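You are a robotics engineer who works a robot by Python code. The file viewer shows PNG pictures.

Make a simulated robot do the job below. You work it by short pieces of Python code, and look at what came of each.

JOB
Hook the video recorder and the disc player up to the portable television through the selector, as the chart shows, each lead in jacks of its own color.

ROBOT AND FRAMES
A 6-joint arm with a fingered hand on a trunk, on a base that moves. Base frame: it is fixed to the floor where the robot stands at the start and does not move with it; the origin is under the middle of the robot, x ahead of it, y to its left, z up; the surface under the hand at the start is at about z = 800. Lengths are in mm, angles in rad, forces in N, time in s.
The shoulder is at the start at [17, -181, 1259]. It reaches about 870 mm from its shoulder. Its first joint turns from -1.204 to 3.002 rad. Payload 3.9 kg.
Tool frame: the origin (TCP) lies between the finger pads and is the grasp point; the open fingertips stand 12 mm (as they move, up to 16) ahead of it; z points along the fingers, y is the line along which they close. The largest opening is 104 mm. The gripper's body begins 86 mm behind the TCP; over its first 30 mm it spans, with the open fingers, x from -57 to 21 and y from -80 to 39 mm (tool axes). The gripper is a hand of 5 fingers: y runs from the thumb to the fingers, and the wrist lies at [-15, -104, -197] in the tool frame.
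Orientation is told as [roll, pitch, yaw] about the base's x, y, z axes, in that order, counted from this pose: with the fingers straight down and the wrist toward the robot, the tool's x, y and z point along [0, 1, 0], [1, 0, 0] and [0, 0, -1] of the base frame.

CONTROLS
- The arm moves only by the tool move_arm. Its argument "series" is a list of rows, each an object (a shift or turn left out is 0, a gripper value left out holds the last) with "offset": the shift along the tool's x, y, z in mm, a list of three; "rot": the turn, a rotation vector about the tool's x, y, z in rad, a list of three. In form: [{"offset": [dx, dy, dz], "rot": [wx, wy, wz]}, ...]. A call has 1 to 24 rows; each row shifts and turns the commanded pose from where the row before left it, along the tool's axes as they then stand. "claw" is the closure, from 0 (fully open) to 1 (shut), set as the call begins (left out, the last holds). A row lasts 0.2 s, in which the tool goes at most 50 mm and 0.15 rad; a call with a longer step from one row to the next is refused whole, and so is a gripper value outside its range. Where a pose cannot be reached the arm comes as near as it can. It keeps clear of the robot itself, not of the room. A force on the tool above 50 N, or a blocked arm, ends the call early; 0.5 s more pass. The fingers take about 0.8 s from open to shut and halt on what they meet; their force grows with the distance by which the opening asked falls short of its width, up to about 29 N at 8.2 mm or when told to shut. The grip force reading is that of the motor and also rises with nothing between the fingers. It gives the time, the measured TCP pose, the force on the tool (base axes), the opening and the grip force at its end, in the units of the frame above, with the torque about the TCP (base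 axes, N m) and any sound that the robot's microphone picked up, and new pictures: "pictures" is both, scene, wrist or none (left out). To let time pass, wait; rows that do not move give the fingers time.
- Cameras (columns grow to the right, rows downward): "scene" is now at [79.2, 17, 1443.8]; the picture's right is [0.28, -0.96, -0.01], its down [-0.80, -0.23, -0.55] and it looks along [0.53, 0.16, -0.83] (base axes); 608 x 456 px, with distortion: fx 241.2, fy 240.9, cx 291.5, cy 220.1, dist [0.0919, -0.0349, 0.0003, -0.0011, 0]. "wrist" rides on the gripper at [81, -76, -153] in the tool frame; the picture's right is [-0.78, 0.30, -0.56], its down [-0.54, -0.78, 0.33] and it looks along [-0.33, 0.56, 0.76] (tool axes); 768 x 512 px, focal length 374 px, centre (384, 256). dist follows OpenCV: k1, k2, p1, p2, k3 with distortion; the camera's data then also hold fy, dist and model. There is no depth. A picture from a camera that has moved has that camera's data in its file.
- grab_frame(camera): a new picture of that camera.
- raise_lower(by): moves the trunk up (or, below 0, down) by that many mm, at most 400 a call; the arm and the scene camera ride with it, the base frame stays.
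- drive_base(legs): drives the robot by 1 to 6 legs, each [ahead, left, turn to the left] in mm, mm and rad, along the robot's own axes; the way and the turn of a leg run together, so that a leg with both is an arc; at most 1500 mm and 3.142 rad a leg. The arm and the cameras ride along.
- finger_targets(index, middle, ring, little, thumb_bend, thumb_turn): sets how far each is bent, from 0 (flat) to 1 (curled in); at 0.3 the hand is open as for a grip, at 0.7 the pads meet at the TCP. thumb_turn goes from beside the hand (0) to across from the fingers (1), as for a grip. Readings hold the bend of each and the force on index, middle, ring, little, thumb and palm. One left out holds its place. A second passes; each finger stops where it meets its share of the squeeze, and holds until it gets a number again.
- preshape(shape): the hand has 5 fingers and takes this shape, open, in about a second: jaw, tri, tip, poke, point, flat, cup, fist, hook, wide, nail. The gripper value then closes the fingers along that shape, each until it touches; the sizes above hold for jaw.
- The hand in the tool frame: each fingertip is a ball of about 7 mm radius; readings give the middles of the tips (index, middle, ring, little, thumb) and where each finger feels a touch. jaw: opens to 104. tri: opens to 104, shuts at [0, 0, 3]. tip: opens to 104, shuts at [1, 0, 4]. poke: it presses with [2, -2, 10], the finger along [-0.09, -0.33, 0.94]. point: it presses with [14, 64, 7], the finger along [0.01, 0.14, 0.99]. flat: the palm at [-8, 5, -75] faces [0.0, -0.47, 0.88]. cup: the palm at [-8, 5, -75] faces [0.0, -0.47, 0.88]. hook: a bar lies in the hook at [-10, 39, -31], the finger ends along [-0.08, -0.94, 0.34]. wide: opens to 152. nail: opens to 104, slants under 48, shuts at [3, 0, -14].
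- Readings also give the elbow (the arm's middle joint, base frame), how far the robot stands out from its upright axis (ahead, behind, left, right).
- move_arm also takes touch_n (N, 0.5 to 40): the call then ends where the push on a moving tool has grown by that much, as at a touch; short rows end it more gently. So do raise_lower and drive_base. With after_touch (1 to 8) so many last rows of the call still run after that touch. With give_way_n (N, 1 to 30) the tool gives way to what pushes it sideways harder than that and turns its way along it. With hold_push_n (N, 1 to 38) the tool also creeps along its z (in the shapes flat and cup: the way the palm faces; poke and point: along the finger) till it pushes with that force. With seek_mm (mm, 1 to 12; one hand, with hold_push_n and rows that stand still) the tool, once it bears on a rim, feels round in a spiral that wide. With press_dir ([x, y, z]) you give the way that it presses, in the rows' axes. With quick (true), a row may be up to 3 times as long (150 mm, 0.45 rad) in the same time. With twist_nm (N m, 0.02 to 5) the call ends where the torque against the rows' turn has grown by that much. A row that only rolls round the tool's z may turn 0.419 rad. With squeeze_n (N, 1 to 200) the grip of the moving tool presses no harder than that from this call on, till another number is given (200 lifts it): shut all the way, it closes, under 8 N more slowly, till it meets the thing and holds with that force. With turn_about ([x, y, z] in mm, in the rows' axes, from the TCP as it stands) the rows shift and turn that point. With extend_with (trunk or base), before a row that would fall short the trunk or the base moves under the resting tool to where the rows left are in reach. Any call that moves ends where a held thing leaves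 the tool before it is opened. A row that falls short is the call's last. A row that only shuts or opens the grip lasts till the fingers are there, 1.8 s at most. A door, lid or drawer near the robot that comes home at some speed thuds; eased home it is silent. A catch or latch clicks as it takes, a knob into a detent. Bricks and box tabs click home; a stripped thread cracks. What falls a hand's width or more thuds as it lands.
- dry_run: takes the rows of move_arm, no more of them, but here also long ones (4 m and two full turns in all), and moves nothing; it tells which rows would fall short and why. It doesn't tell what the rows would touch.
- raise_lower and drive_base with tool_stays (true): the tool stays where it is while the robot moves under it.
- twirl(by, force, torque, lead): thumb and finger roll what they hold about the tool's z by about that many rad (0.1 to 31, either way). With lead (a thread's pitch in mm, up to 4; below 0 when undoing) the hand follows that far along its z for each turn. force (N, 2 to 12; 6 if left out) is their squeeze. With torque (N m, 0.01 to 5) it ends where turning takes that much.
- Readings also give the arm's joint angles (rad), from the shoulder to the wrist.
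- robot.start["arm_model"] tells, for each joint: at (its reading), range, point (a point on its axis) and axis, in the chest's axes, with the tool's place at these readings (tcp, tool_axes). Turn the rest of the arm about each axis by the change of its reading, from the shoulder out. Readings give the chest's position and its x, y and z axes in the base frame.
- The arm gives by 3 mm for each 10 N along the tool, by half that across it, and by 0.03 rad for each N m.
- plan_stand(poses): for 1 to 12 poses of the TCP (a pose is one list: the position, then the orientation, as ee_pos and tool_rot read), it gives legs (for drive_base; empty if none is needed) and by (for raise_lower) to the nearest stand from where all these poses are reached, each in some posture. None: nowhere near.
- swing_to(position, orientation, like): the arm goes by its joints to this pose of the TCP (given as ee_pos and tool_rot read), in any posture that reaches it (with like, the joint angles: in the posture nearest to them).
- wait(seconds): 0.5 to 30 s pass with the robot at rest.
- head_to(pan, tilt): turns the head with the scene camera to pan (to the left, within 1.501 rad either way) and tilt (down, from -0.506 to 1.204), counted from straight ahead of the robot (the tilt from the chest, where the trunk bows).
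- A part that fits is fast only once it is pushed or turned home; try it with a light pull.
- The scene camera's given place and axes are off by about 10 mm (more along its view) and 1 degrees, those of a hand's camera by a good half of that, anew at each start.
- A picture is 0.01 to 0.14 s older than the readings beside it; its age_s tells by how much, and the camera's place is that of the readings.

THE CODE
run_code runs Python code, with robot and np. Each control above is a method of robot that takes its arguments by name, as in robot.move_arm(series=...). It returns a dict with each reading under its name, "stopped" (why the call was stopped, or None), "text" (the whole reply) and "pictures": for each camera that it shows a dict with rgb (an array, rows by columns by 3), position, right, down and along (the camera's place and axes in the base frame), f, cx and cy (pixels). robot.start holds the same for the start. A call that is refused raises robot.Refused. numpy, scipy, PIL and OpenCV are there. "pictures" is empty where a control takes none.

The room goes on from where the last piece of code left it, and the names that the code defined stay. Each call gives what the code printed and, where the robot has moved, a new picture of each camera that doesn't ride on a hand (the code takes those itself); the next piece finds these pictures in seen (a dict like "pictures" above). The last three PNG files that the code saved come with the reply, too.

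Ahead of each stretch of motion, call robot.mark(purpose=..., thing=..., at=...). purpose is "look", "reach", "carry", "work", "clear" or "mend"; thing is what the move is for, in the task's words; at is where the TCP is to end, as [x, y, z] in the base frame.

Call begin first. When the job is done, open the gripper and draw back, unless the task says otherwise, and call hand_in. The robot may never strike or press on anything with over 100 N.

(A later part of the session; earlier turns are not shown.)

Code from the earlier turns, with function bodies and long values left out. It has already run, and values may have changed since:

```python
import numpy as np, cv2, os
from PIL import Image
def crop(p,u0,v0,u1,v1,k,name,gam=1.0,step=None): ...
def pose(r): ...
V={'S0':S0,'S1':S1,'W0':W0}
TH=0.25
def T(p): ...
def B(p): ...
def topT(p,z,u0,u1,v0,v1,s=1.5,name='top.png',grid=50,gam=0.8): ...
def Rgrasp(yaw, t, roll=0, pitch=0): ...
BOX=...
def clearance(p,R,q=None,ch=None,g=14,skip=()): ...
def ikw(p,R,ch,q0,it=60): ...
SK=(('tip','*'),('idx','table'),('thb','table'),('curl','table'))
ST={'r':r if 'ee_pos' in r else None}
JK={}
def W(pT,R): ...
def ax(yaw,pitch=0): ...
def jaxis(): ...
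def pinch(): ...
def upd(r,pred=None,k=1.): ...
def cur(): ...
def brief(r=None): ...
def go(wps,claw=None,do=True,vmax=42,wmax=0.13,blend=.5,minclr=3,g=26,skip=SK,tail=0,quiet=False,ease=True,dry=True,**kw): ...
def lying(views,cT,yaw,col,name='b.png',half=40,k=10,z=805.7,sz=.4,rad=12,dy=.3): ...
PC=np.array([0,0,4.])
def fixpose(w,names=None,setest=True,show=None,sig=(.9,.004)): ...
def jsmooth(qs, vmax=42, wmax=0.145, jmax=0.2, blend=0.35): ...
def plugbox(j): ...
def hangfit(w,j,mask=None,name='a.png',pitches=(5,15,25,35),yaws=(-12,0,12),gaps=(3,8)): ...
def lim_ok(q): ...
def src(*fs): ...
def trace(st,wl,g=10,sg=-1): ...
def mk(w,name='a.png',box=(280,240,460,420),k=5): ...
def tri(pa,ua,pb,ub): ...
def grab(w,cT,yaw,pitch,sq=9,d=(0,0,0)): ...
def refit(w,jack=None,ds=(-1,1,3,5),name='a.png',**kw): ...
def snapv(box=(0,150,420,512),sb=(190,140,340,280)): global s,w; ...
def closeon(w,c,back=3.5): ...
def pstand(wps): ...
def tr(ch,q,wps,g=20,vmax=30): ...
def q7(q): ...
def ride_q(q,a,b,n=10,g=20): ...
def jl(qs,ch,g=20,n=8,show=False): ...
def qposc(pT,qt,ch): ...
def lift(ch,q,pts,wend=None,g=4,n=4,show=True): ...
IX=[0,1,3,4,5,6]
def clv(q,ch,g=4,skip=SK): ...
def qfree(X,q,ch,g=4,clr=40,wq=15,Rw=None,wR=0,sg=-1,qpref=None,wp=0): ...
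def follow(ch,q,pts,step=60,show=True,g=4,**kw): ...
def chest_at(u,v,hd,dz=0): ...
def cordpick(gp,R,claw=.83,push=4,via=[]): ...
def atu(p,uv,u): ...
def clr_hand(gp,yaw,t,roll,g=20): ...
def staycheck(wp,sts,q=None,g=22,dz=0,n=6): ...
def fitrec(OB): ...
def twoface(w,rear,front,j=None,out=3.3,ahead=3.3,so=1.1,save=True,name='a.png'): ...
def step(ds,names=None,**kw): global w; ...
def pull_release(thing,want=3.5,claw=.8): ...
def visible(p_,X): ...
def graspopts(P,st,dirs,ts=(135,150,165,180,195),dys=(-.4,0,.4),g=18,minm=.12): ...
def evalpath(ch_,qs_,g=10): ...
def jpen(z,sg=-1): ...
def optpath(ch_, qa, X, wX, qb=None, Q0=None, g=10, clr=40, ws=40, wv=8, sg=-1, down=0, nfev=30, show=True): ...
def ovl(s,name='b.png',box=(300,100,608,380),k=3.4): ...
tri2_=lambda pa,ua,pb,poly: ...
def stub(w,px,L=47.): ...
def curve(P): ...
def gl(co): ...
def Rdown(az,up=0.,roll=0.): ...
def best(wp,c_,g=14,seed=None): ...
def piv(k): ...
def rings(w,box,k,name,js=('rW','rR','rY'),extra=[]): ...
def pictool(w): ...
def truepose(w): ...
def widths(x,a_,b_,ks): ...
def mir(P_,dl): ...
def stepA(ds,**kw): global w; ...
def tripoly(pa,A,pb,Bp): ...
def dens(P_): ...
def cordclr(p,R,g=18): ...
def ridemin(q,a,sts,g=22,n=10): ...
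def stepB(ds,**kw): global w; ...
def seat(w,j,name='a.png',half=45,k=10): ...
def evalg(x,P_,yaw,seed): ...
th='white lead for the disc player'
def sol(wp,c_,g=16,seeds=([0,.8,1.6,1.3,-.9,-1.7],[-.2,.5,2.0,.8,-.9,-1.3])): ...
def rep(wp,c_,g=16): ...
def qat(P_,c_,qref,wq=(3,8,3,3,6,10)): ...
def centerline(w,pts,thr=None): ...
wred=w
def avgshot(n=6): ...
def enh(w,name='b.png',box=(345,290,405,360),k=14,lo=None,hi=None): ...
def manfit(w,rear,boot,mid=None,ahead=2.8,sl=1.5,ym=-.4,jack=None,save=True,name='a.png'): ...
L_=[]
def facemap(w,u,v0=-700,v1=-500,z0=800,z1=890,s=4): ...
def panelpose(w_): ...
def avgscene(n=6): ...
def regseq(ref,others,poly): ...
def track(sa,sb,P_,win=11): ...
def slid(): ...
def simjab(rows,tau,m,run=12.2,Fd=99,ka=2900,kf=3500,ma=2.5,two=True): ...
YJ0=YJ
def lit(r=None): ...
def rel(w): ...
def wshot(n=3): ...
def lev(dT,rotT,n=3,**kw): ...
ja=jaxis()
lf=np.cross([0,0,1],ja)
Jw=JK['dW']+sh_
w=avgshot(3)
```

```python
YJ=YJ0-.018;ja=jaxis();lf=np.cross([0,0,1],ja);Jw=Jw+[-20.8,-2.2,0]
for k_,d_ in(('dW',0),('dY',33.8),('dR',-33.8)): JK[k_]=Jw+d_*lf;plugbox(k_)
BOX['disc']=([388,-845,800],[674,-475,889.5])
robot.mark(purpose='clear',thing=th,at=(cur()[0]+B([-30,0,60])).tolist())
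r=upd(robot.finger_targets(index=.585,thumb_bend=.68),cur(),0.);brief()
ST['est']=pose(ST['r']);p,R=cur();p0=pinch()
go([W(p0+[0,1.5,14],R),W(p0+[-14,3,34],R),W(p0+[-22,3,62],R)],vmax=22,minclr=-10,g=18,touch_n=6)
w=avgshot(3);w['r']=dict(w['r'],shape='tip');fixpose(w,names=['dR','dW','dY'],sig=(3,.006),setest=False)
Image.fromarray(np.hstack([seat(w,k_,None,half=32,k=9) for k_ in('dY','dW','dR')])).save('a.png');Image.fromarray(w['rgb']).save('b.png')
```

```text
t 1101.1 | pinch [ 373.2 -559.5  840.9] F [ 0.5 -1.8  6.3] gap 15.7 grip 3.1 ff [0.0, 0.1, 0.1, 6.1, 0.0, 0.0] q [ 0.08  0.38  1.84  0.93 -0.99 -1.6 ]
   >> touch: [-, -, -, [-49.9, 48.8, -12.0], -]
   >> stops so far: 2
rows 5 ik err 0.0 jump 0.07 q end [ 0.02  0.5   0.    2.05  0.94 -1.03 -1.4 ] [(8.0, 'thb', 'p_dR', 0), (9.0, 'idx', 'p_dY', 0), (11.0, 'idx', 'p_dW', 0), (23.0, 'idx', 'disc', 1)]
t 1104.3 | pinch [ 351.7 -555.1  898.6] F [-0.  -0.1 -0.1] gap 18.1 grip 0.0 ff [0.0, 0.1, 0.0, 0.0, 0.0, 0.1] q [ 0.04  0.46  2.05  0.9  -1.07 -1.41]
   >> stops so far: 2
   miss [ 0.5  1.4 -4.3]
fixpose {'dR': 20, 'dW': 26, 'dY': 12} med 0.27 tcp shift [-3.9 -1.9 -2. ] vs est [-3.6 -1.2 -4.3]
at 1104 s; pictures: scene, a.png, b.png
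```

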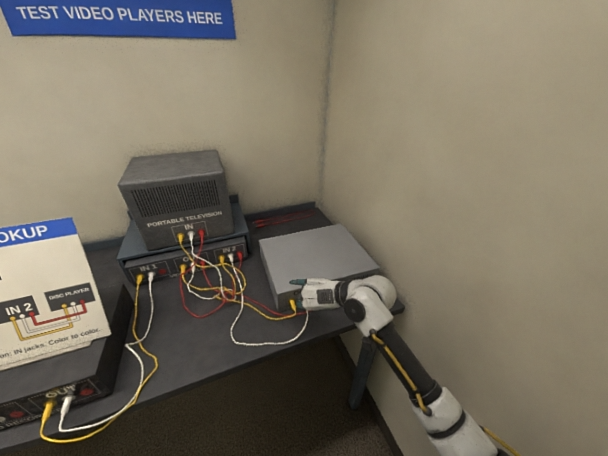

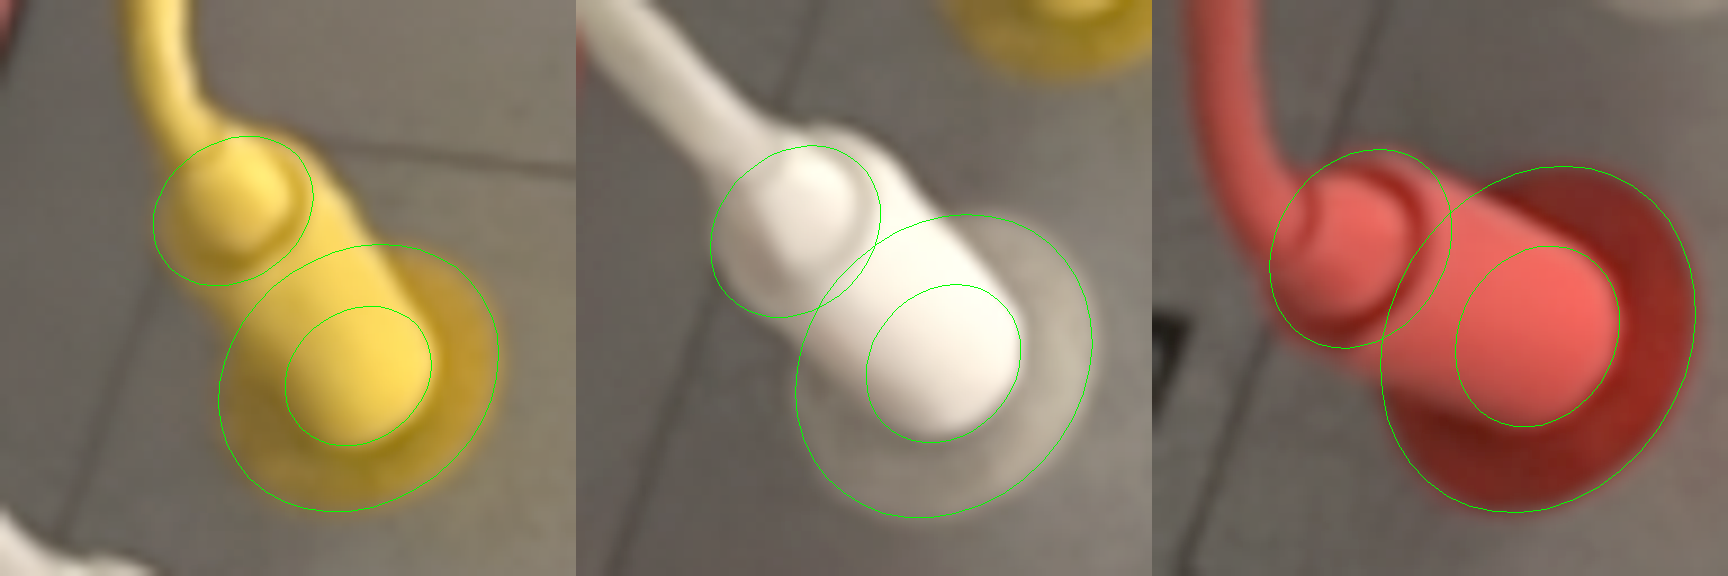

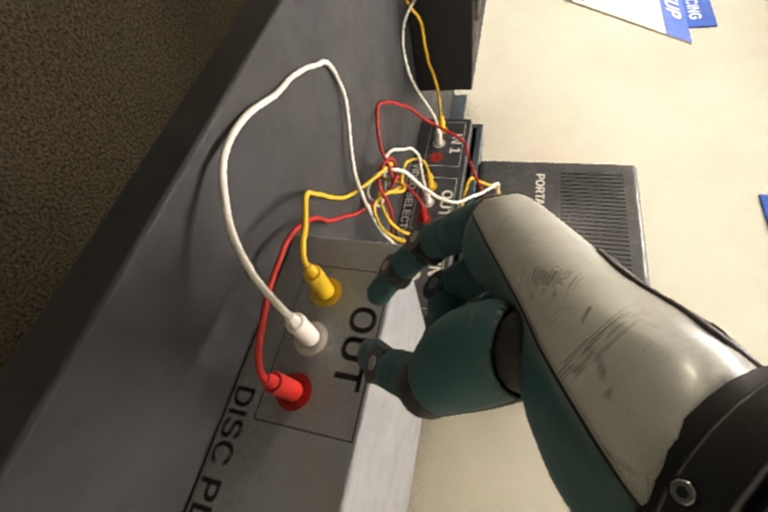

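```python
YJ=YJ0;ja=jaxis()
for t_,n,r_ in L_:
    if 886<t_<996:
        p_,R_=pose(r_);x,y,hd=r_['robot x, y, heading'];yy=T(R_[:,1]);yw=np.arctan2(-yy[0],yy[1]);a_=ax(yw);tt=np.degrees(np.arctan2(T(R_[:,2])@a_,T(R_[:,2])[2]))
        print(t_,n,T(p_+R_@PC).round(0),'yaw',round(yw,2),'t',round(tt),'roll',round(np.degrees(np.arcsin(yy[2]))),'q',np.round(r_['joint angles'],2)[IX],'base',T([x,y,0])[:2].round(0),round(hd-TH,2),round(r_['chest position'][2]-1259),'g',r_['finger_force'],r_['finger_gap'])
```

```text
886.1 W300 [662. -92. 848.] yaw -0.02 t 134 roll 6 q [ 0.38  0.32  1.46  0.94 -0.94 -1.66] base [-20.  -3.] 0.3 0 g 12.6 6.2
887.7 W301 [657. -93. 849.] yaw -0.02 t 133 roll 6 q [ 0.36  0.32  1.5   0.93 -0.94 -1.65] base [-20.  -3.] 0.3 -2 g 6.3 2.6
889.5 W302 [654. -95. 840.] yaw -0.02 t 134 roll 6 q [ 0.35  0.32  1.48  0.94 -0.92 -1.67] base [-20.  -3.] 0.3 -2 g 0.0 16.0
893.8 W303 [655. -93. 841.] yaw -0.02 t 134 roll 7 q [ 0.35  0.32  1.48  0.94 -0.92 -1.66] base [-20.  -3.] 0.3 -1 g 0.1 18.0
901.8 W304 [ 738.  126. 1243.] yaw -0.8 t -156 roll -7 q [ 0.88  1.34  1.44  1.36 -1.76  0.54] base [ 45. -79.] 1.26 -1 g 0.1 18.0
905.9 W305 [780.  89. 836.] yaw -0.83 t 166 roll -2 q [-0.07  0.98  1.47  0.46 -0.98  0.55] base [ 45. -79.] 1.25 -1 g 0.0 18.0
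909.0 W306 [779.  90. 810.] yaw -0.84 t 166 roll -1 q [-0.04  0.9   1.4   0.38 -0.93  0.52] base [ 45. -79.] 1.25 -1 g 12.5 0.0
910.5 W307 [778.  88. 821.] yaw -0.84 t 166 roll -1 q [-0.07  0.94  1.44  0.41 -0.95  0.56] base [ 45. -79.] 1.25 -1 g 10.2 0.0
919.3 W308 [ 705.  113. 1534.] yaw 0.79 t 113 roll 30 q [ 1.52  1.27  1.5   1.58 -1.5  -0.99] base [ 45. -79.] 1.25 0 g 11.8 0.0
924.2 W309 [ 751.  110. 1083.] yaw -0.48 t -173 roll -15 q [ 0.48  1.32  1.43  1.34 -1.6   0.08] base [ 45. -79.] 1.25 -1 g 0.1 19.8
927.6 W310 [801.  74. 832.] yaw -0.61 t 159 roll 2 q [-0.22  1.06  1.45  0.42 -0.72  0.46] base [ 45. -79.] 1.25 0 g 0.1 19.8
931.4 W311 [797.  72. 819.] yaw -0.62 t 159 roll 3 q [-0.22  1.01  1.44  0.36 -0.69  0.48] base [ 45. -79.] 1.25 0 g 4.1 4.4
934.5 W312 [802. 131. 811.] yaw 0.26 t 157 roll 1 q [ 0.17  1.    1.08  1.49 -0.82 -1.35] base [ 45. -79.] 1.25 0 g 3.8 4.5
938.4 W313 [762. 120. 831.] yaw 0.13 t 152 roll 1 q [-0.3   1.16  1.53  1.04 -0.43 -0.55] base [ 45. -79.] 1.25 0 g 0.1 16.4
941.6 W314 [762. 127. 810.] yaw 0.29 t 151 roll 1 q [-0.18  1.1   1.41  1.42 -0.51 -1.12] base [ 45. -79.] 1.25 0 g 11.5 0.2
946.1 W315 [812. 129. 830.] yaw 0.05 t 159 roll 1 q [ 0.11  1.03  1.19  1.28 -0.74 -0.93] base [ 45. -79.] 1.25 0 g 0.1 15.7
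947.7 W316 [782. 130. 815.] yaw -0.35 t 160 roll 1 q [ 0.    0.91  1.37  0.62 -0.74 -0.09] base [ 45. -79.] 1.25 0 g 0.0 18.2
949.9 W317 [782. 132. 810.] yaw -0.35 t 160 roll 1 q [ 0.    0.89  1.36  0.61 -0.72 -0.1 ] base [ 45. -79.] 1.25 -1 g 6.8 0.2
952.0 W318 [782. 129. 854.] yaw -0.35 t 160 roll 1 q [-0.07  1.03  1.48  0.67 -0.77  0.02] base [ 45. -79.] 1.25 0 g 5.2 0.2
954.5 W319 [ 763.  133. 1039.] yaw -0.24 t 177 roll -9 q [ 0.29  1.34  1.49  1.35 -1.32 -0.18] base [ 45. -79.] 1.25 0 g 5.2 0.2
959.5 W320 [ 703.  115. 1534.] yaw 0.87 t 107 roll 20 q [ 1.51  1.28  1.52  1.61 -1.52 -1.19] base [ 45. -79.] 1.25 0 g 5.3 0.2
965.3 W321 [ 527. -308. 1535.] yaw 0.47 t 107 roll 20 q [ 1.51  1.28  1.52  1.61 -1.52 -1.19] base [-158. -236.] 0.86 0 g 4.9 0.2
977.4 S102 [ 526. -314. 1536.] yaw 0.46 t 107 roll 20 q [ 1.84 -0.01  0.74  1.17 -1.34 -1.64] base [-168. -331.] 0.04 0 g 4.5 0.2
985.0 W322 [ 412. -526. 1345.] yaw 0.2 t 125 roll 36 q [ 1.07  0.65  1.7   1.73 -1.37 -1.  ] base [-168. -331.] 0.04 -1 g 4.6 0.2
991.8 W323 [ 415. -664.  918.] yaw -0.15 t 159 roll -1 q [ 0.62  0.54  1.4   1.09 -1.59 -1.46] base [-168. -331.] 0.04 -1 g 4.9 0.2
993.2 W324 [ 463. -659.  899.] yaw -0.1 t 155 roll -3 q [ 0.77  0.43  1.14  0.95 -1.52 -1.68] base [-168. -331.] 0.04 -1 g 4.9 0.2
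995.0 W326 [ 464. -657.  901.] yaw -0.1 t 155 roll -3 q [ 0.77  0.42  1.13  0.95 -1.52 -1.69] base [-168. -331.] 0.04 -1 g 0.0 51.7
at 1104 s; pictures: none, as the robot has not moved
```

```python
topT(wred,803,780,960,-640,-440,s=5,name='a.png',grid=20)
s=avgscene(6);topT(V['S108'],803,660,980,-880,-420,s=2.6,name='b.png',grid=50)
cA,yA=lying([wred],[885,-530],1.57,'R',name='c.png');cB,yB=lying([wred],[923,-528],1.57,'R',name=None)
```

```text
lying [ 884.  -522.5  806.4] yaw 1.512 pitch -0.068 n [54]
lying [ 924.9 -519.7  806.4] yaw 1.421 pitch -0.063 n [53]
at 1104 s; pictures: a.png, b.png, c.png
```

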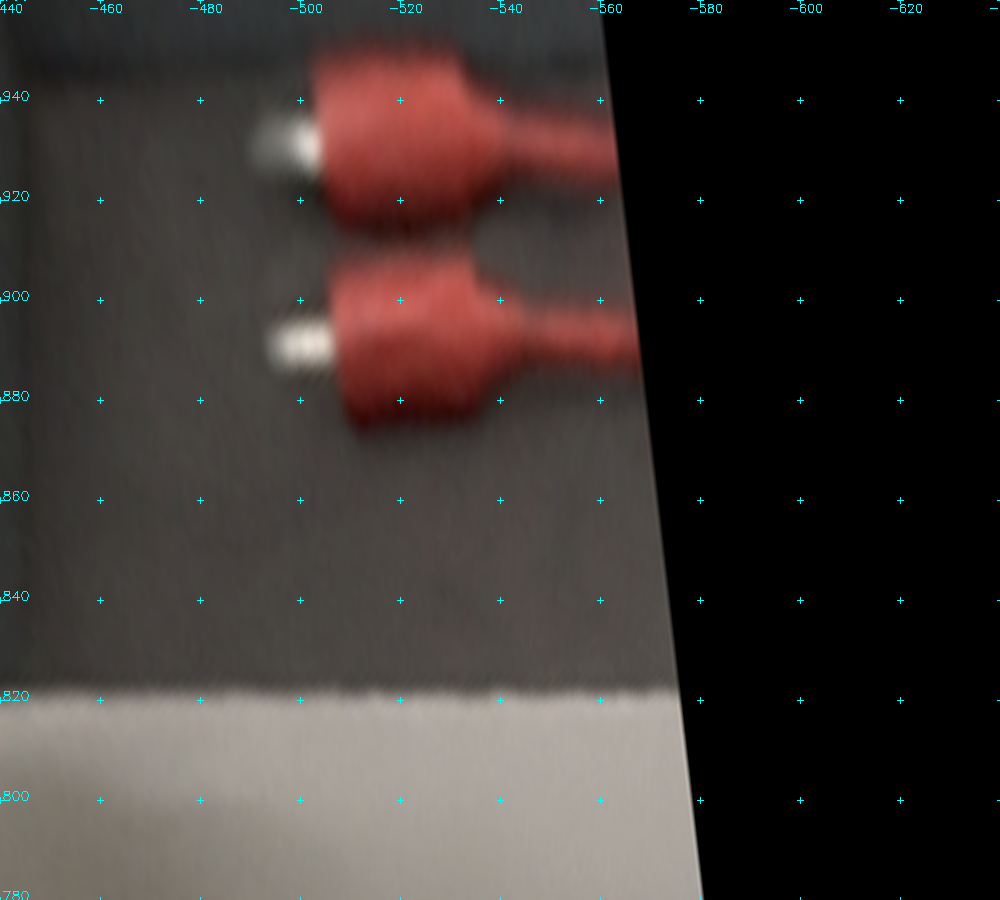

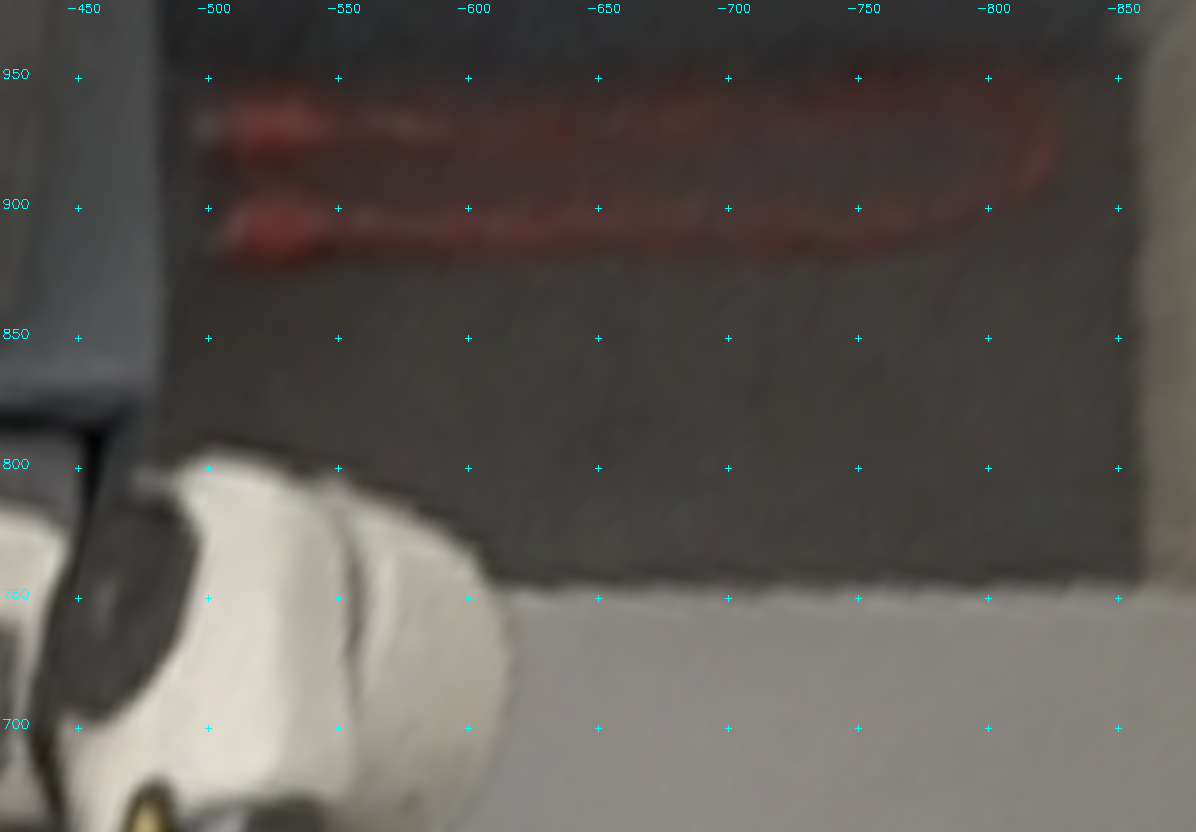

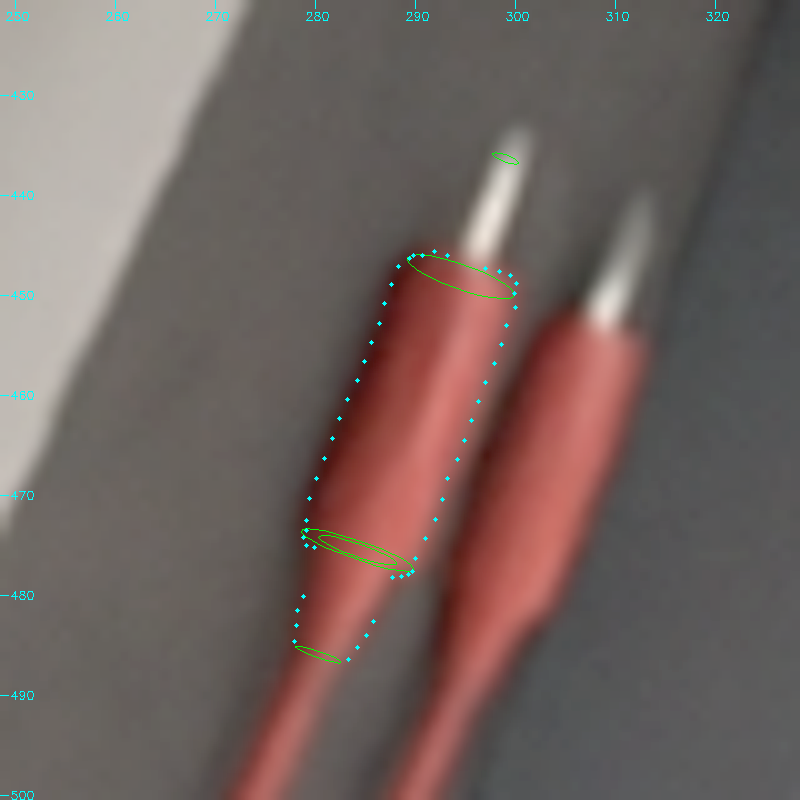

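```python
def hist(a,b):
  for t_,n,r_ in L_:
    if a<t_<b:
        p_,R_=pose(r_);x,y,hd=r_['robot x, y, heading'];yy=T(R_[:,1]);yw=np.arctan2(-yy[0],yy[1]);a_=ax(yw);tt=np.degrees(np.arctan2(T(R_[:,2])@a_,T(R_[:,2])[2]))
        print(round(t_),n,T(p_+R_@PC).round().astype(int),'y',round(yw,2),'t',round(tt),'r',round(np.degrees(np.arcsin(yy[2]))),np.round(r_['joint angles'],2)[IX],'b',T([x,y,0])[:2].round().astype(int),round(hd-TH,2),round(r_['chest position'][2]-1259),'g',r_['finger_force'],r_['finger_gap'])
hist(588,701);print();hist(738,852)
```

```text
5] 0.6 -83 g 11.5 0.1
604 W201 [ 873 -822  840] y -1.33 t 150 r 0 [ 0.42  0.98  1.03  0.42 -0.9  -0.09] b [  73 -425] 0.6 -83 g 12.6 0.1
607 W202 [ 865 -790  807] y -1.4 t 148 r 0 [ 0.43  0.86  1.03  0.2  -0.93  0.06] b [  73 -425] 0.6 -83 g 11.0 11.1
608 W203 [ 865 -786  821] y -1.39 t 150 r 0 [ 0.42  0.9   1.09  0.27 -0.97  0.05] b [  73 -425] 0.6 -83 g 1.4 0.1
611 W204 [ 864 -789  810] y -1.4 t 148 r 1 [ 0.42  0.87  1.05  0.2  -0.92  0.07] b [  73 -425] 0.6 -82 g 0.1 0.0
612 W205 [ 863 -791  809] y -1.4 t 148 r 1 [ 0.42  0.87  1.05  0.2  -0.92  0.07] b [  73 -425] 0.6 -82 g 12.1 0.0
614 W206 [ 905 -776  819] y -1.27 t 155 r 7 [ 0.56  0.88  0.9   0.45 -0.74 -0.18] b [  73 -425] 0.6 -84 g 0.1 14.7
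617 W207 [ 907 -777  809] y -1.27 t 155 r 7 [ 0.59  0.86  0.84  0.44 -0.71 -0.22] b [  73 -425] 0.6 -82 g 12.1 0.2
619 W208 [ 870 -744  864] y -1.2 t 157 r 0 [ 0.43  0.99  1.23  0.57 -1.04 -0.12] b [  73 -425] 0.6 -83 g 12.3 0.2
624 W209 [ 760 -586 1299] y -0.82 t 143 r 27 [ 1.07  1.1   2.    0.74 -1.66 -0.07] b [  73 -425] 0.6 -83 g 12.0 0.2
632 S63 [ 585 -361 1334] y -1.12 t 143 r 27 [ 1.09  1.03  1.97  0.68 -1.69 -0.13] b [-20   0] 0.31 -49 g 11.8 0.2
638 W210 [ 582 -110 1256] y -0.34 t 137 r 22 [ 0.78  0.6   2.22  0.83 -1.56 -0.46] b [-20   0] 0.31 -1 g 12.1 0.2
642 W211 [ 565  -86 1365] y -0.17 t 121 r 32 [ 0.96  0.54  2.25  0.81 -1.49 -0.48] b [-20   0] 0.31 -1 g 12.3 0.2
647 S66 [ 565  -85 1364] y -0.17 t 121 r 32 [ 0.96  0.54  2.25  0.81 -1.49 -0.48] b [-20   0] 0.31 -1 g 12.2 0.2
652 W213 [ 502 -144 1103] y -0.14 t 148 r -6 [ 0.48  0.76  2.36  1.05 -1.75 -0.62] b [-20   0] 0.31 -1 g 12.1 0.2
657 W214 [ 321 -278  832] y 0.2 t -164 r -24 [-0.21  0.89  2.13  1.18 -1.76 -0.85] b [-20   0] 0.31 -1 g 11.6 0.2
659 W215 [ 321 -278  830] y 0.2 t -164 r -24 [-0.21  0.89  2.13  1.18 -1.76 -0.85] b [-20   0] 0.31 -1 g 0.0 47.3
659 S72 [ 340 -261  880] y 0.2 t -164 r -24 [-0.08  0.91  2.18  1.28 -1.87 -0.75] b [-20   0] 0.31 1 g 0.1 47.3
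661 S73 [ 410 -225  895] y 0.1 t 174 r -17 [-0.07  0.98  2.21  1.22 -1.52 -0.86] b [-20   0] 0.31 1 g 0.1 47.5
664 W218 [ 606 -152  834] y 0.15 t 138 r 0 [ 0.24  0.53  1.59  1.15 -1.08 -1.74] b [-20   0] 0.31 1 g 0.0 20.4
668 W219 [641 -71 845] y 0.07 t 134 r 35 [ 0.41  0.47  1.2   1.78 -0.98 -1.97] b [-20   0] 0.31 -2 g 4.3 3.7
669 W220 [639 -63 845] y 0.08 t 134 r 35 [ 0.41  0.45  1.21  1.76 -0.97 -1.96] b [-20   0] 0.31 -2 g 4.2 3.7
671 W221 [649 -61 845] y 0.08 t 134 r 35 [ 0.45  0.44  1.15  1.75 -0.99 -1.99] b [-20   0] 0.31 -2 g 5.9 3.7
673 W222 [649 -58 841] y 0.06 t 132 r 33 [ 0.41  0.42  1.22  1.71 -0.91 -1.99] b [-20   0] 0.31 -2 g 0.1 16.4
676 W224 [ 458 -201  914] y 0.1 t 119 r -15 [-0.77  1.25  2.17 -0.26 -0.23 -0.23] b [-20   0] 0.31 -2 g 0.0 25.0
679 W225 [ 476 -197  851] y 0.7 t 155 r -5 [ 0.11  0.81  1.8   1.48 -1.55 -1.88] b [-20   0] 0.31 0 g 0.1 25.0
682 W226 [ 461 -208  817] y 0.78 t 155 r -5 [ 0.08  0.78  1.73  1.46 -1.57 -2.04] b [-20   0] 0.31 0 g 12.2 0.0
685 W227 [ 356 -209  837] y 0.6 t 166 r 0 [-0.33  1.17  2.09  1.7  -1.17 -1.65] b [-20   0] 0.31 -1 g 11.7 0.0
688 W228 [ 386 -195  884] y 0.55 t 160 r 0 [-0.37  1.43  2.15  1.88 -0.88 -1.65] b [-20   0] 0.31 -1 g 0.0 47.7
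690 W229 [542 -92 838] y 0.46 t 138 r 0 [ 0.18  0.49  1.74  1.24 -1.27 -1.9 ] b [-20   0] 0.31 -1 g 0.1 18.4
695 W230 [582 -83 843] y 0.18 t 136 r 25 [ 0.22  0.53  1.51  1.65 -0.99 -1.87] b [-20   0] 0.31 -2 g 1.0 0.1
697 W231 [558 -85 830] y 0.66 t 135 r 0 [ 0.31  0.48  1.52  1.36 -1.41 -2.18] b [-20   0] 0.31 -1 g 0.0 22.8

739 W246 [ 449 -123  867] y 0.35 t 142 r -1 [ 0.58  0.73  1.05  1.44 -1.4  -2.16] b [-233  119] 0.35 -1 g 0.1 22.3
740 W247 [ 425 -109  832] y 0.48 t 134 r 0 [ 0.46  0.74  1.05  1.61 -1.35 -2.42] b [-233  119] 0.35 -1 g 0.0 22.3
745 W248 [ 405 -116  817] y 0.44 t 133 r 0 [ 0.34  0.77  1.15  1.68 -1.25 -2.41] b [-233  119] 0.35 -1 g 3.9 5.4
749 W249 [282 -41 838] y 0.06 t 136 r 0 [-0.34  0.8   2.08  0.98 -0.64 -1.32] b [-233  119] 0.35 0 g 4.1 5.4
751 W250 [287  58 847] y 0.03 t 136 r 0 [-0.11  0.28  2.1   0.63 -1.05 -1.4 ] b [-233  119] 0.35 0 g 4.2 5.4
753 W251 [290  60 846] y -0.04 t 136 r 0 [-0.1   0.21  2.09  0.53 -1.04 -1.37] b [-233  119] 0.35 0 g 4.2 5.4
754 W252 [300  62 846] y -0.04 t 136 r 0 [-0.07  0.21  2.06  0.54 -1.04 -1.38] b [-233  119] 0.35 0 g 6.6 4.4
756 W253 [304  62 846] y -0.04 t 136 r 0 [-0.06  0.21  2.05  0.54 -1.04 -1.38] b [-233  119] 0.35 -1 g 9.5 4.7
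757 W254 [307  63 844] y -0.04 t 136 r 0 [-0.05  0.22  2.03  0.55 -1.04 -1.38] b [-233  119] 0.35 0 g 11.9 5.2
758 W255 [310  61 845] y -0.03 t 136 r 0 [-0.04  0.23  2.02  0.57 -1.03 -1.38] b [-233  119] 0.35 -1 g 11.6 4.9
760 W256 [306  61 846] y -0.04 t 136 r 0 [-0.05  0.22  2.04  0.55 -1.03 -1.38] b [-233  119] 0.35 -1 g 0.0 21.4
764 S83 [ 400 -145 1241] y 0.02 t 136 r -5 [ 0.78  1.22  1.83  1.54 -1.49 -1.16] b [-233  119] 0.35 -2 g 0.0 21.2
771 W257 [ 712  126 1240] y 0.72 t 136 r -5 [ 0.78  1.22  1.82  1.54 -1.49 -1.16] b [ 59 -70] 1.05 -1 g 0.1 21.2
774 S84 [708 167 992] y 0.87 t 145 r 0 [ 0.42  0.96  1.6   1.5  -1.31 -1.53] b [ 59 -70] 1.05 -1 g 0.1 21.2
776 S85 [696 186 836] y 0.87 t 142 r 0 [ 0.33  0.71  1.36  1.37 -1.14 -1.87] b [ 59 -70] 1.05 -1 g 0.2 17.6
778 W260 [697 186 809] y 0.88 t 140 r 0 [ 0.32  0.68  1.28  1.4  -1.09 -2.  ] b [ 59 -70] 1.05 -2 g 5.4 0.0
780 W261 [694 171 845] y 0.79 t 144 r 0 [ 0.25  0.76  1.48  1.35 -1.09 -1.71] b [ 59 -70] 1.05 -2 g 5.3 0.0
784 W262 [ 688   93 1119] y 0.99 t 153 r -9 [ 0.58  1.23  1.74  1.72 -1.64 -1.38] b [ 59 -70] 1.05 -1 g 5.3 0.0
787 W263 [ 690   99 1302] y 0.86 t 133 r -4 [ 0.92  1.31  1.78  1.76 -1.57 -1.27] b [ 59 -70] 1.05 -1 g 5.2 0.0
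790 W264 [ 675   79 1467] y 0.84 t 112 r 8 [ 1.26  1.28  1.74  1.76 -1.45 -1.21] b [ 59 -70] 1.05 -1 g 5.6 0.0
792 S87 [ 633 -111 1468] y 0.49 t 112 r 8 [ 1.25  1.28  1.75  1.76 -1.45 -1.21] b [ -1 -45] 0.7 0 g 5.4 0.0
799 S88 [ 634 -115 1467] y 0.49 t 112 r 8 [ 1.53  0.58  1.39  1.43 -1.72 -1.46] b [-18   1] 0.3 -1 g 5.2 0.0
804 W267 [ 521 -174 1255] y -1.17 t 139 r 31 [ 0.82 -0.03  2.35 -0.45 -1.8  -0.59] b [-18   1] 0.3 -1 g 5.5 0.0
808 W268 [ 389 -321 1066] y -2.08 t 137 r 25 [ 0.11  0.16  2.29 -1.09 -1.76  0.14] b [-18   1] 0.3 -1 g 5.5 0.0
811 W269 [ 367 -209  829] y -2.55 t -164 r -15 [-0.34  0.29  2.29 -0.09 -1.63  1.53] b [-18   1] 0.3 -1 g 5.2 0.0
816 W270 [ 370 -208  829] y -2.54 t -164 r -15 [ 0.18  0.55  1.65  0.22 -1.47  1.42] b [-217   73] 0.31 -1 g 5.1 0.0
821 W271 [ 213 -236  961] y -2.51 t -176 r 17 [-0.22  0.46  2.36 -0.49 -1.82  1.25] b [-217   73] 0.31 -1 g 5.7 0.0
824 W272 [ 361 -246  814] y -2.94 t -172 r 0 [ 0.27  0.36  1.45 -0.3  -1.6   1.64] b [-217   73] 0.31 0 g 5.2 0.0
826 W273 [ 361 -246  814] y -2.94 t -172 r 0 [ 0.27  0.36  1.45 -0.3  -1.6   1.64] b [-217   73] 0.31 0 g 0.0 46.4
831 W274 [ 368 -220  813] y -1.54 t -138 r 5 [-0.01  0.93  1.34  1.8  -0.67 -0.17] b [-217   73] 0.31 -1 g 0.0 22.6
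833 W275 [ 365 -226  809] y -1.5 t -137 r 0 [ 0.08  0.91  1.24  1.75 -0.84 -0.15] b [-217   73] 0.31 -1 g 8.3 7.6
835 W276 [ 366 -225  831] y -1.5 t -137 r 0 [ 0.04  0.96  1.33  1.76 -0.81 -0.08] b [-217   73] 0.31 -1 g 4.1 6.6
840 W277 [ 282 -174  875] y -3.13 t -135 r -20 [-0.2   0.31  2.12 -0.3  -1.49  2.35] b [-217   73] 0.31 0 g 3.9 7.4
842 W278 [269  22 878] y -3.14 t -135 r -20 [-0.2   0.32  2.12 -0.3  -1.49  2.35] b [-224  272] 0.31 -1 g 3.9 7.4
844 W279 [288  24 844] y -3.14 t -135 r -20 [-0.16  0.27  1.98 -0.33 -1.38  2.36] b [-224  271] 0.31 0 g 3.8 7.5
845 W280 [295  28 845] y -3.14 t -135 r -20 [-0.13  0.26  1.96 -0.33 -1.38  2.34] b [-224  271] 0.31 0 g 4.2 7.5
846 W281 [301  26 846] y -3.14 t -135 r -20 [-0.11  0.26  1.94 -0.33 -1.38  2.34] b [-224  271] 0.31 0 g 3.7 5.4
847 W283 [302  26 844] y -3.14 t -135 r -20 [-0.11  0.26  1.94 -0.33 -1.38  2.34] b [-224  271] 0.31 0 g 0.1 18.6
848 W284 [297  30 835] y -3.14 t -135 r -20 [-0.12  0.24  1.92 -0.35 -1.35  2.35] b [-224  271] 0.31 0 g 0.1 21.3
851 W285 [299  29 841] y -3.14 t -135 r -20 [-0.11  0.25  1.93 -0.34 -1.38  2.34] b [-224  271] 0.31 0 g 8.9 10.6
at 1104 s; pictures: none, as the robot has not moved
```

```python
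import itertools,time
print(ST['r']['stands out'],ST['r']['trunk travel left (down, up)'])
ST['shape']='tip'
res=[]
t0=time.time()
for st in [(73,-425,.6,-83),(20,-400,.6,-83),(20,-350,.6,0),(40,-400,.9,0),(40,-300,.9,0),(40,-450,1.05,0),(40,-350,1.05,0),(0,-300,.6,-120),(40,-350,.75,-40),(40,-300,.6,-80)]:
    c_=chest_at(*st);o=[]
    for t_,rl in itertools.product((150,165,180,195),(0,6)):
        wp=W([884,-525,807.3],Rgrasp(-1.6,t_,rl))
        q_,e=ikw(*wp,c_,q7([.42,.9,1.05,.4,-.9,0]),it=80)
        if e<1:
            cl=[z for z in clearance(*wp,q_,c_,20,SK) if z[2]!='table'];o.append((t_,rl,q_[IX].round(2).tolist(),cl[0],cl[1]))
    print(st,len(o));[print('    ',x) for x in o[:5]]
print(time.time()-t0)
```

```text
[545.0, 286.0, 284.0, 399.0] [-362.0, 95.0]
(73, -425, 0.6, -83) 8
     (150, 0, [0.99, 0.3, 0.57, -0.54, -1.08, 0.41], (-40.0, 'fore', 'tv'), (-35.0, 'cam', 'shelf'))
     (150, 6, [0.88, 0.3, 0.71, -0.59, -1.06, 0.48], (-45.0, 'cam', 'shelf'), (-38.0, 'fore', 'tv'))
     (165, 0, [0.89, 0.39, 0.8, -0.2, -1.13, 0.36], (-17.0, 'cam', 'tv'), (4.0, 'cam', 'shelf'))
     (165, 6, [0.79, 0.39, 0.93, -0.24, -1.08, 0.44], (-17.0, 'cam', 'tv'), (-6.0, 'cam', 'shelf'))
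     (180, 0, [0.81, 0.49, 0.95, 0.14, -1.12, 0.38], (16.0, 'elbow', 'disc'), (21.0, 'cam', 'tv'))
(20, -400, 0.6, -83) 3
     (165, 6, [1.19, 0.41, 0.17, -0.39, -0.68, 0.47], (-17.0, 'cam', 'tv'), (-6.0, 'cam', 'shelf'))
     (180, 6, [1.04, 0.5, 0.5, 0.1, -0.79, 0.28], (21.0, 'cam', 'tv'), (24.0, 'cam', 'shelf'))
     (195, 6, [1.01, 0.59, 0.53, 0.51, -0.77, 0.13], (25.0, 'curl', 'lip'), (44.0, 'curl', 'wallB'))
(20, -350, 0.6, 0) 0
(40, -400, 0.9, 0) 7
     (150, 6, [0.86, 0.61, 0.08, -0.64, -0.63, 0.84], (-45.0, 'cam', 'shelf'), (-24.0, 'cam', 'sel'))
     (165, 0, [0.79, 0.7, 0.31, -0.03, -0.71, 0.46], (-17.0, 'cam', 'tv'), (4.0, 'cam', 'shelf'))
     (165, 6, [0.55, 0.71, 0.61, -0.04, -0.76, 0.63], (-17.0, 'cam', 'tv'), (-7.0, 'hub', 'shelf'))
     (180, 0, [0.61, 0.8, 0.55, 0.44, -0.74, 0.37], (21.0, 'cam', 'tv'), (21.0, 'curl', 'lip'))
     (180, 6, [0.41, 0.81, 0.75, 0.37, -0.68, 0.58], (19.0, 'hub', 'shelf'), (21.0, 'cam', 'tv'))
(40, -300, 0.9, 0) 3
     (150, 6, [0.63, 0.75, 0.3, -0.32, -0.62, 0.66], (-45.0, 'cam', 'shelf'), (-30.0, 'fore', 'tv'))
     (165, 6, [0.41, 0.85, 0.59, 0.21, -0.64, 0.52], (-17.0, 'cam', 'tv'), (-6.0, 'cam', 'shelf'))
     (180, 6, [0.33, 0.94, 0.63, 0.71, -0.56, 0.32], (21.0, 'cam', 'tv'), (24.0, 'cam', 'shelf'))
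(40, -450, 1.05, 0) 7
     (150, 6, [0.58, 0.7, 0.45, -0.35, -0.86, 0.79], (-45.0, 'cam', 'shelf'), (-24.0, 'cam', 'sel'))
     (165, 0, [0.48, 0.81, 0.62, 0.14, -0.88, 0.62], (-17.0, 'cam', 'tv'), (4.0, 'cam', 'shelf'))
     (165, 6, [0.32, 0.82, 0.77, 0.07, -0.85, 0.81], (-17.0, 'cam', 'tv'), (-13.0, 'hub', 'shelf'))
     (180, 0, [0.28, 0.93, 0.79, 0.54, -0.78, 0.66], (21.0, 'cam', 'tv'), (21.0, 'curl', 'lip'))
     (180, 6, [0.13, 0.93, 0.91, 0.41, -0.69, 0.87], (15.0, 'hub', 'shelf'), (21.0, 'cam', 'tv'))
(40, -350, 1.05, 0) 8
     (150, 0, [0.48, 0.84, 0.42, -0.04, -0.8, 0.57], (-35.0, 'cam', 'shelf'), (-33.0, 'fore', 'tv'))
     (150, 6, [0.29, 0.86, 0.62, -0.08, -0.82, 0.77], (-45.0, 'cam', 'shelf'), (-25.0, 'fore', 'tv'))
     (165, 0, [0.23, 0.97, 0.68, 0.42, -0.78, 0.58], (-17.0, 'cam', 'tv'), (4.0, 'cam', 'shelf'))
     (165, 6, [0.04, 0.98, 0.82, 0.32, -0.72, 0.83], (-17.0, 'cam', 'tv'), (-14.0, 'hub', 'shelf'))
     (180, 0, [0.07, 1.06, 0.73, 0.87, -0.64, 0.51], (21.0, 'cam', 'tv'), (21.0, 'curl', 'lip'))
(0, -300, 0.6, -120) 0
(40, -350, 0.75, -40) 7
     (150, 6, [0.82, 0.57, 0.43, -0.46, -0.8, 0.56], (-45.0, 'cam', 'shelf'), (-34.0, 'fore', 'tv'))
     (165, 0, [0.87, 0.65, 0.45, -0.01, -0.83, 0.32], (-17.0, 'cam', 'tv'), (4.0, 'cam', 'shelf'))
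     (165, 6, [0.68, 0.66, 0.69, -0.02, -0.83, 0.45], (-17.0, 'cam', 'tv'), (-6.0, 'cam', 'shelf'))
     (180, 0, [0.79, 0.74, 0.56, 0.4, -0.83, 0.22], (21.0, 'cam', 'tv'), (21.0, 'curl', 'lip'))
     (180, 6, [0.59, 0.76, 0.79, 0.38, -0.78, 0.39], (21.0, 'cam', 'tv'), (24.0, 'cam', 'shelf'))
(40, -300, 0.6, -80) 6
     (150, 6, [0.94, 0.5, 0.48, -0.45, -0.83, 0.4], (-45.0, 'cam', 'shelf'), (-41.0, 'fore', 'tv'))
     (165, 0, [1.07, 0.57, 0.38, -0.06, -0.84, 0.17], (-22.0, 'hub', 'tv'), (4.0, 'cam', 'shelf'))
     (165, 6, [0.86, 0.59, 0.68, -0.03, -0.87, 0.27], (-19.0, 'hub', 'tv'), (-6.0, 'cam', 'shelf'))
     (180, 0, [1.08, 0.66, 0.38, 0.32, -0.84, 0.03], (21.0, 'cam', 'tv'), (21.0, 'curl', 'lip'))
     (180, 6, [0.82, 0.69, 0.74, 0.37, -0.86, 0.19], (21.0, 'cam', 'tv'), (24.0, 'cam', 'shelf'))
4.211725473403931
at 1104 s; pictures: none, as the robot has not moved
```

```python
topT(V['S108'],803,240,720,-520,80,s=2.2,name='a.png',grid=50)
s=avgscene(6);topT(s,803,240,720,-520,80,s=2.2,name='b.png',grid=50)
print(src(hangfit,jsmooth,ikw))
```

```text
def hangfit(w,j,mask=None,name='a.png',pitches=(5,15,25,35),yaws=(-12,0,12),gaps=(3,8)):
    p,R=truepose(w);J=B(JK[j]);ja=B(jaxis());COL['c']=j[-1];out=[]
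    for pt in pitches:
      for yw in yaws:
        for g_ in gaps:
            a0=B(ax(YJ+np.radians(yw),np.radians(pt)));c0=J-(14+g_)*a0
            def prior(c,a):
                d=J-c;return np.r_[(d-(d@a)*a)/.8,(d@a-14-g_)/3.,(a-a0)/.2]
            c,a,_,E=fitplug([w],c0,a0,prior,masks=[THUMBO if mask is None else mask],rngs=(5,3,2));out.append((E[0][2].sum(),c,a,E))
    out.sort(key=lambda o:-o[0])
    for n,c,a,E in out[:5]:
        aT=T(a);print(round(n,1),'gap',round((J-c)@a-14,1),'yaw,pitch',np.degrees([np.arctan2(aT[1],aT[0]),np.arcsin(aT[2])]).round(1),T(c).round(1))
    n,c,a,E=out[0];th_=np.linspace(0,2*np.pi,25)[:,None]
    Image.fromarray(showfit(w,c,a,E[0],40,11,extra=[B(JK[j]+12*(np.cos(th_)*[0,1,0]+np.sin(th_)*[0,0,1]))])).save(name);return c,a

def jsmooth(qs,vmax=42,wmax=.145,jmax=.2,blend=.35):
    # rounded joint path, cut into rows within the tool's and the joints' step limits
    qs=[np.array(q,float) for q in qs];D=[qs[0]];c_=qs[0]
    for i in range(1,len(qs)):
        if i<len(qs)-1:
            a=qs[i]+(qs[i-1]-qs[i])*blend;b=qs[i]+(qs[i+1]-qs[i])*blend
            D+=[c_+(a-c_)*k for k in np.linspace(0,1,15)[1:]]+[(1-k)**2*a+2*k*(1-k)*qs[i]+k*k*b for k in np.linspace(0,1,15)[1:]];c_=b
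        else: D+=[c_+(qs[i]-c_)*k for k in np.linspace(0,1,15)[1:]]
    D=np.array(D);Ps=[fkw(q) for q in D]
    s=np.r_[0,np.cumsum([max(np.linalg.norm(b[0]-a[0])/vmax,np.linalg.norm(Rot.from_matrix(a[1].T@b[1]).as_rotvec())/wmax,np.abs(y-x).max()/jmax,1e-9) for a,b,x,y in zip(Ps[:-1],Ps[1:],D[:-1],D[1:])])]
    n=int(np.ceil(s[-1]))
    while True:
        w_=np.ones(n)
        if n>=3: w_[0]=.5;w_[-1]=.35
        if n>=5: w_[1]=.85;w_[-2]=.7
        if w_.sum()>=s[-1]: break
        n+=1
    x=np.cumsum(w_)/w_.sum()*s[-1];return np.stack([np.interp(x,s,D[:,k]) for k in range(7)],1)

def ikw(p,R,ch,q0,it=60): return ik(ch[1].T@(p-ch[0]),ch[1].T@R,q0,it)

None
at 1104 s; pictures: a.png, b.png
```

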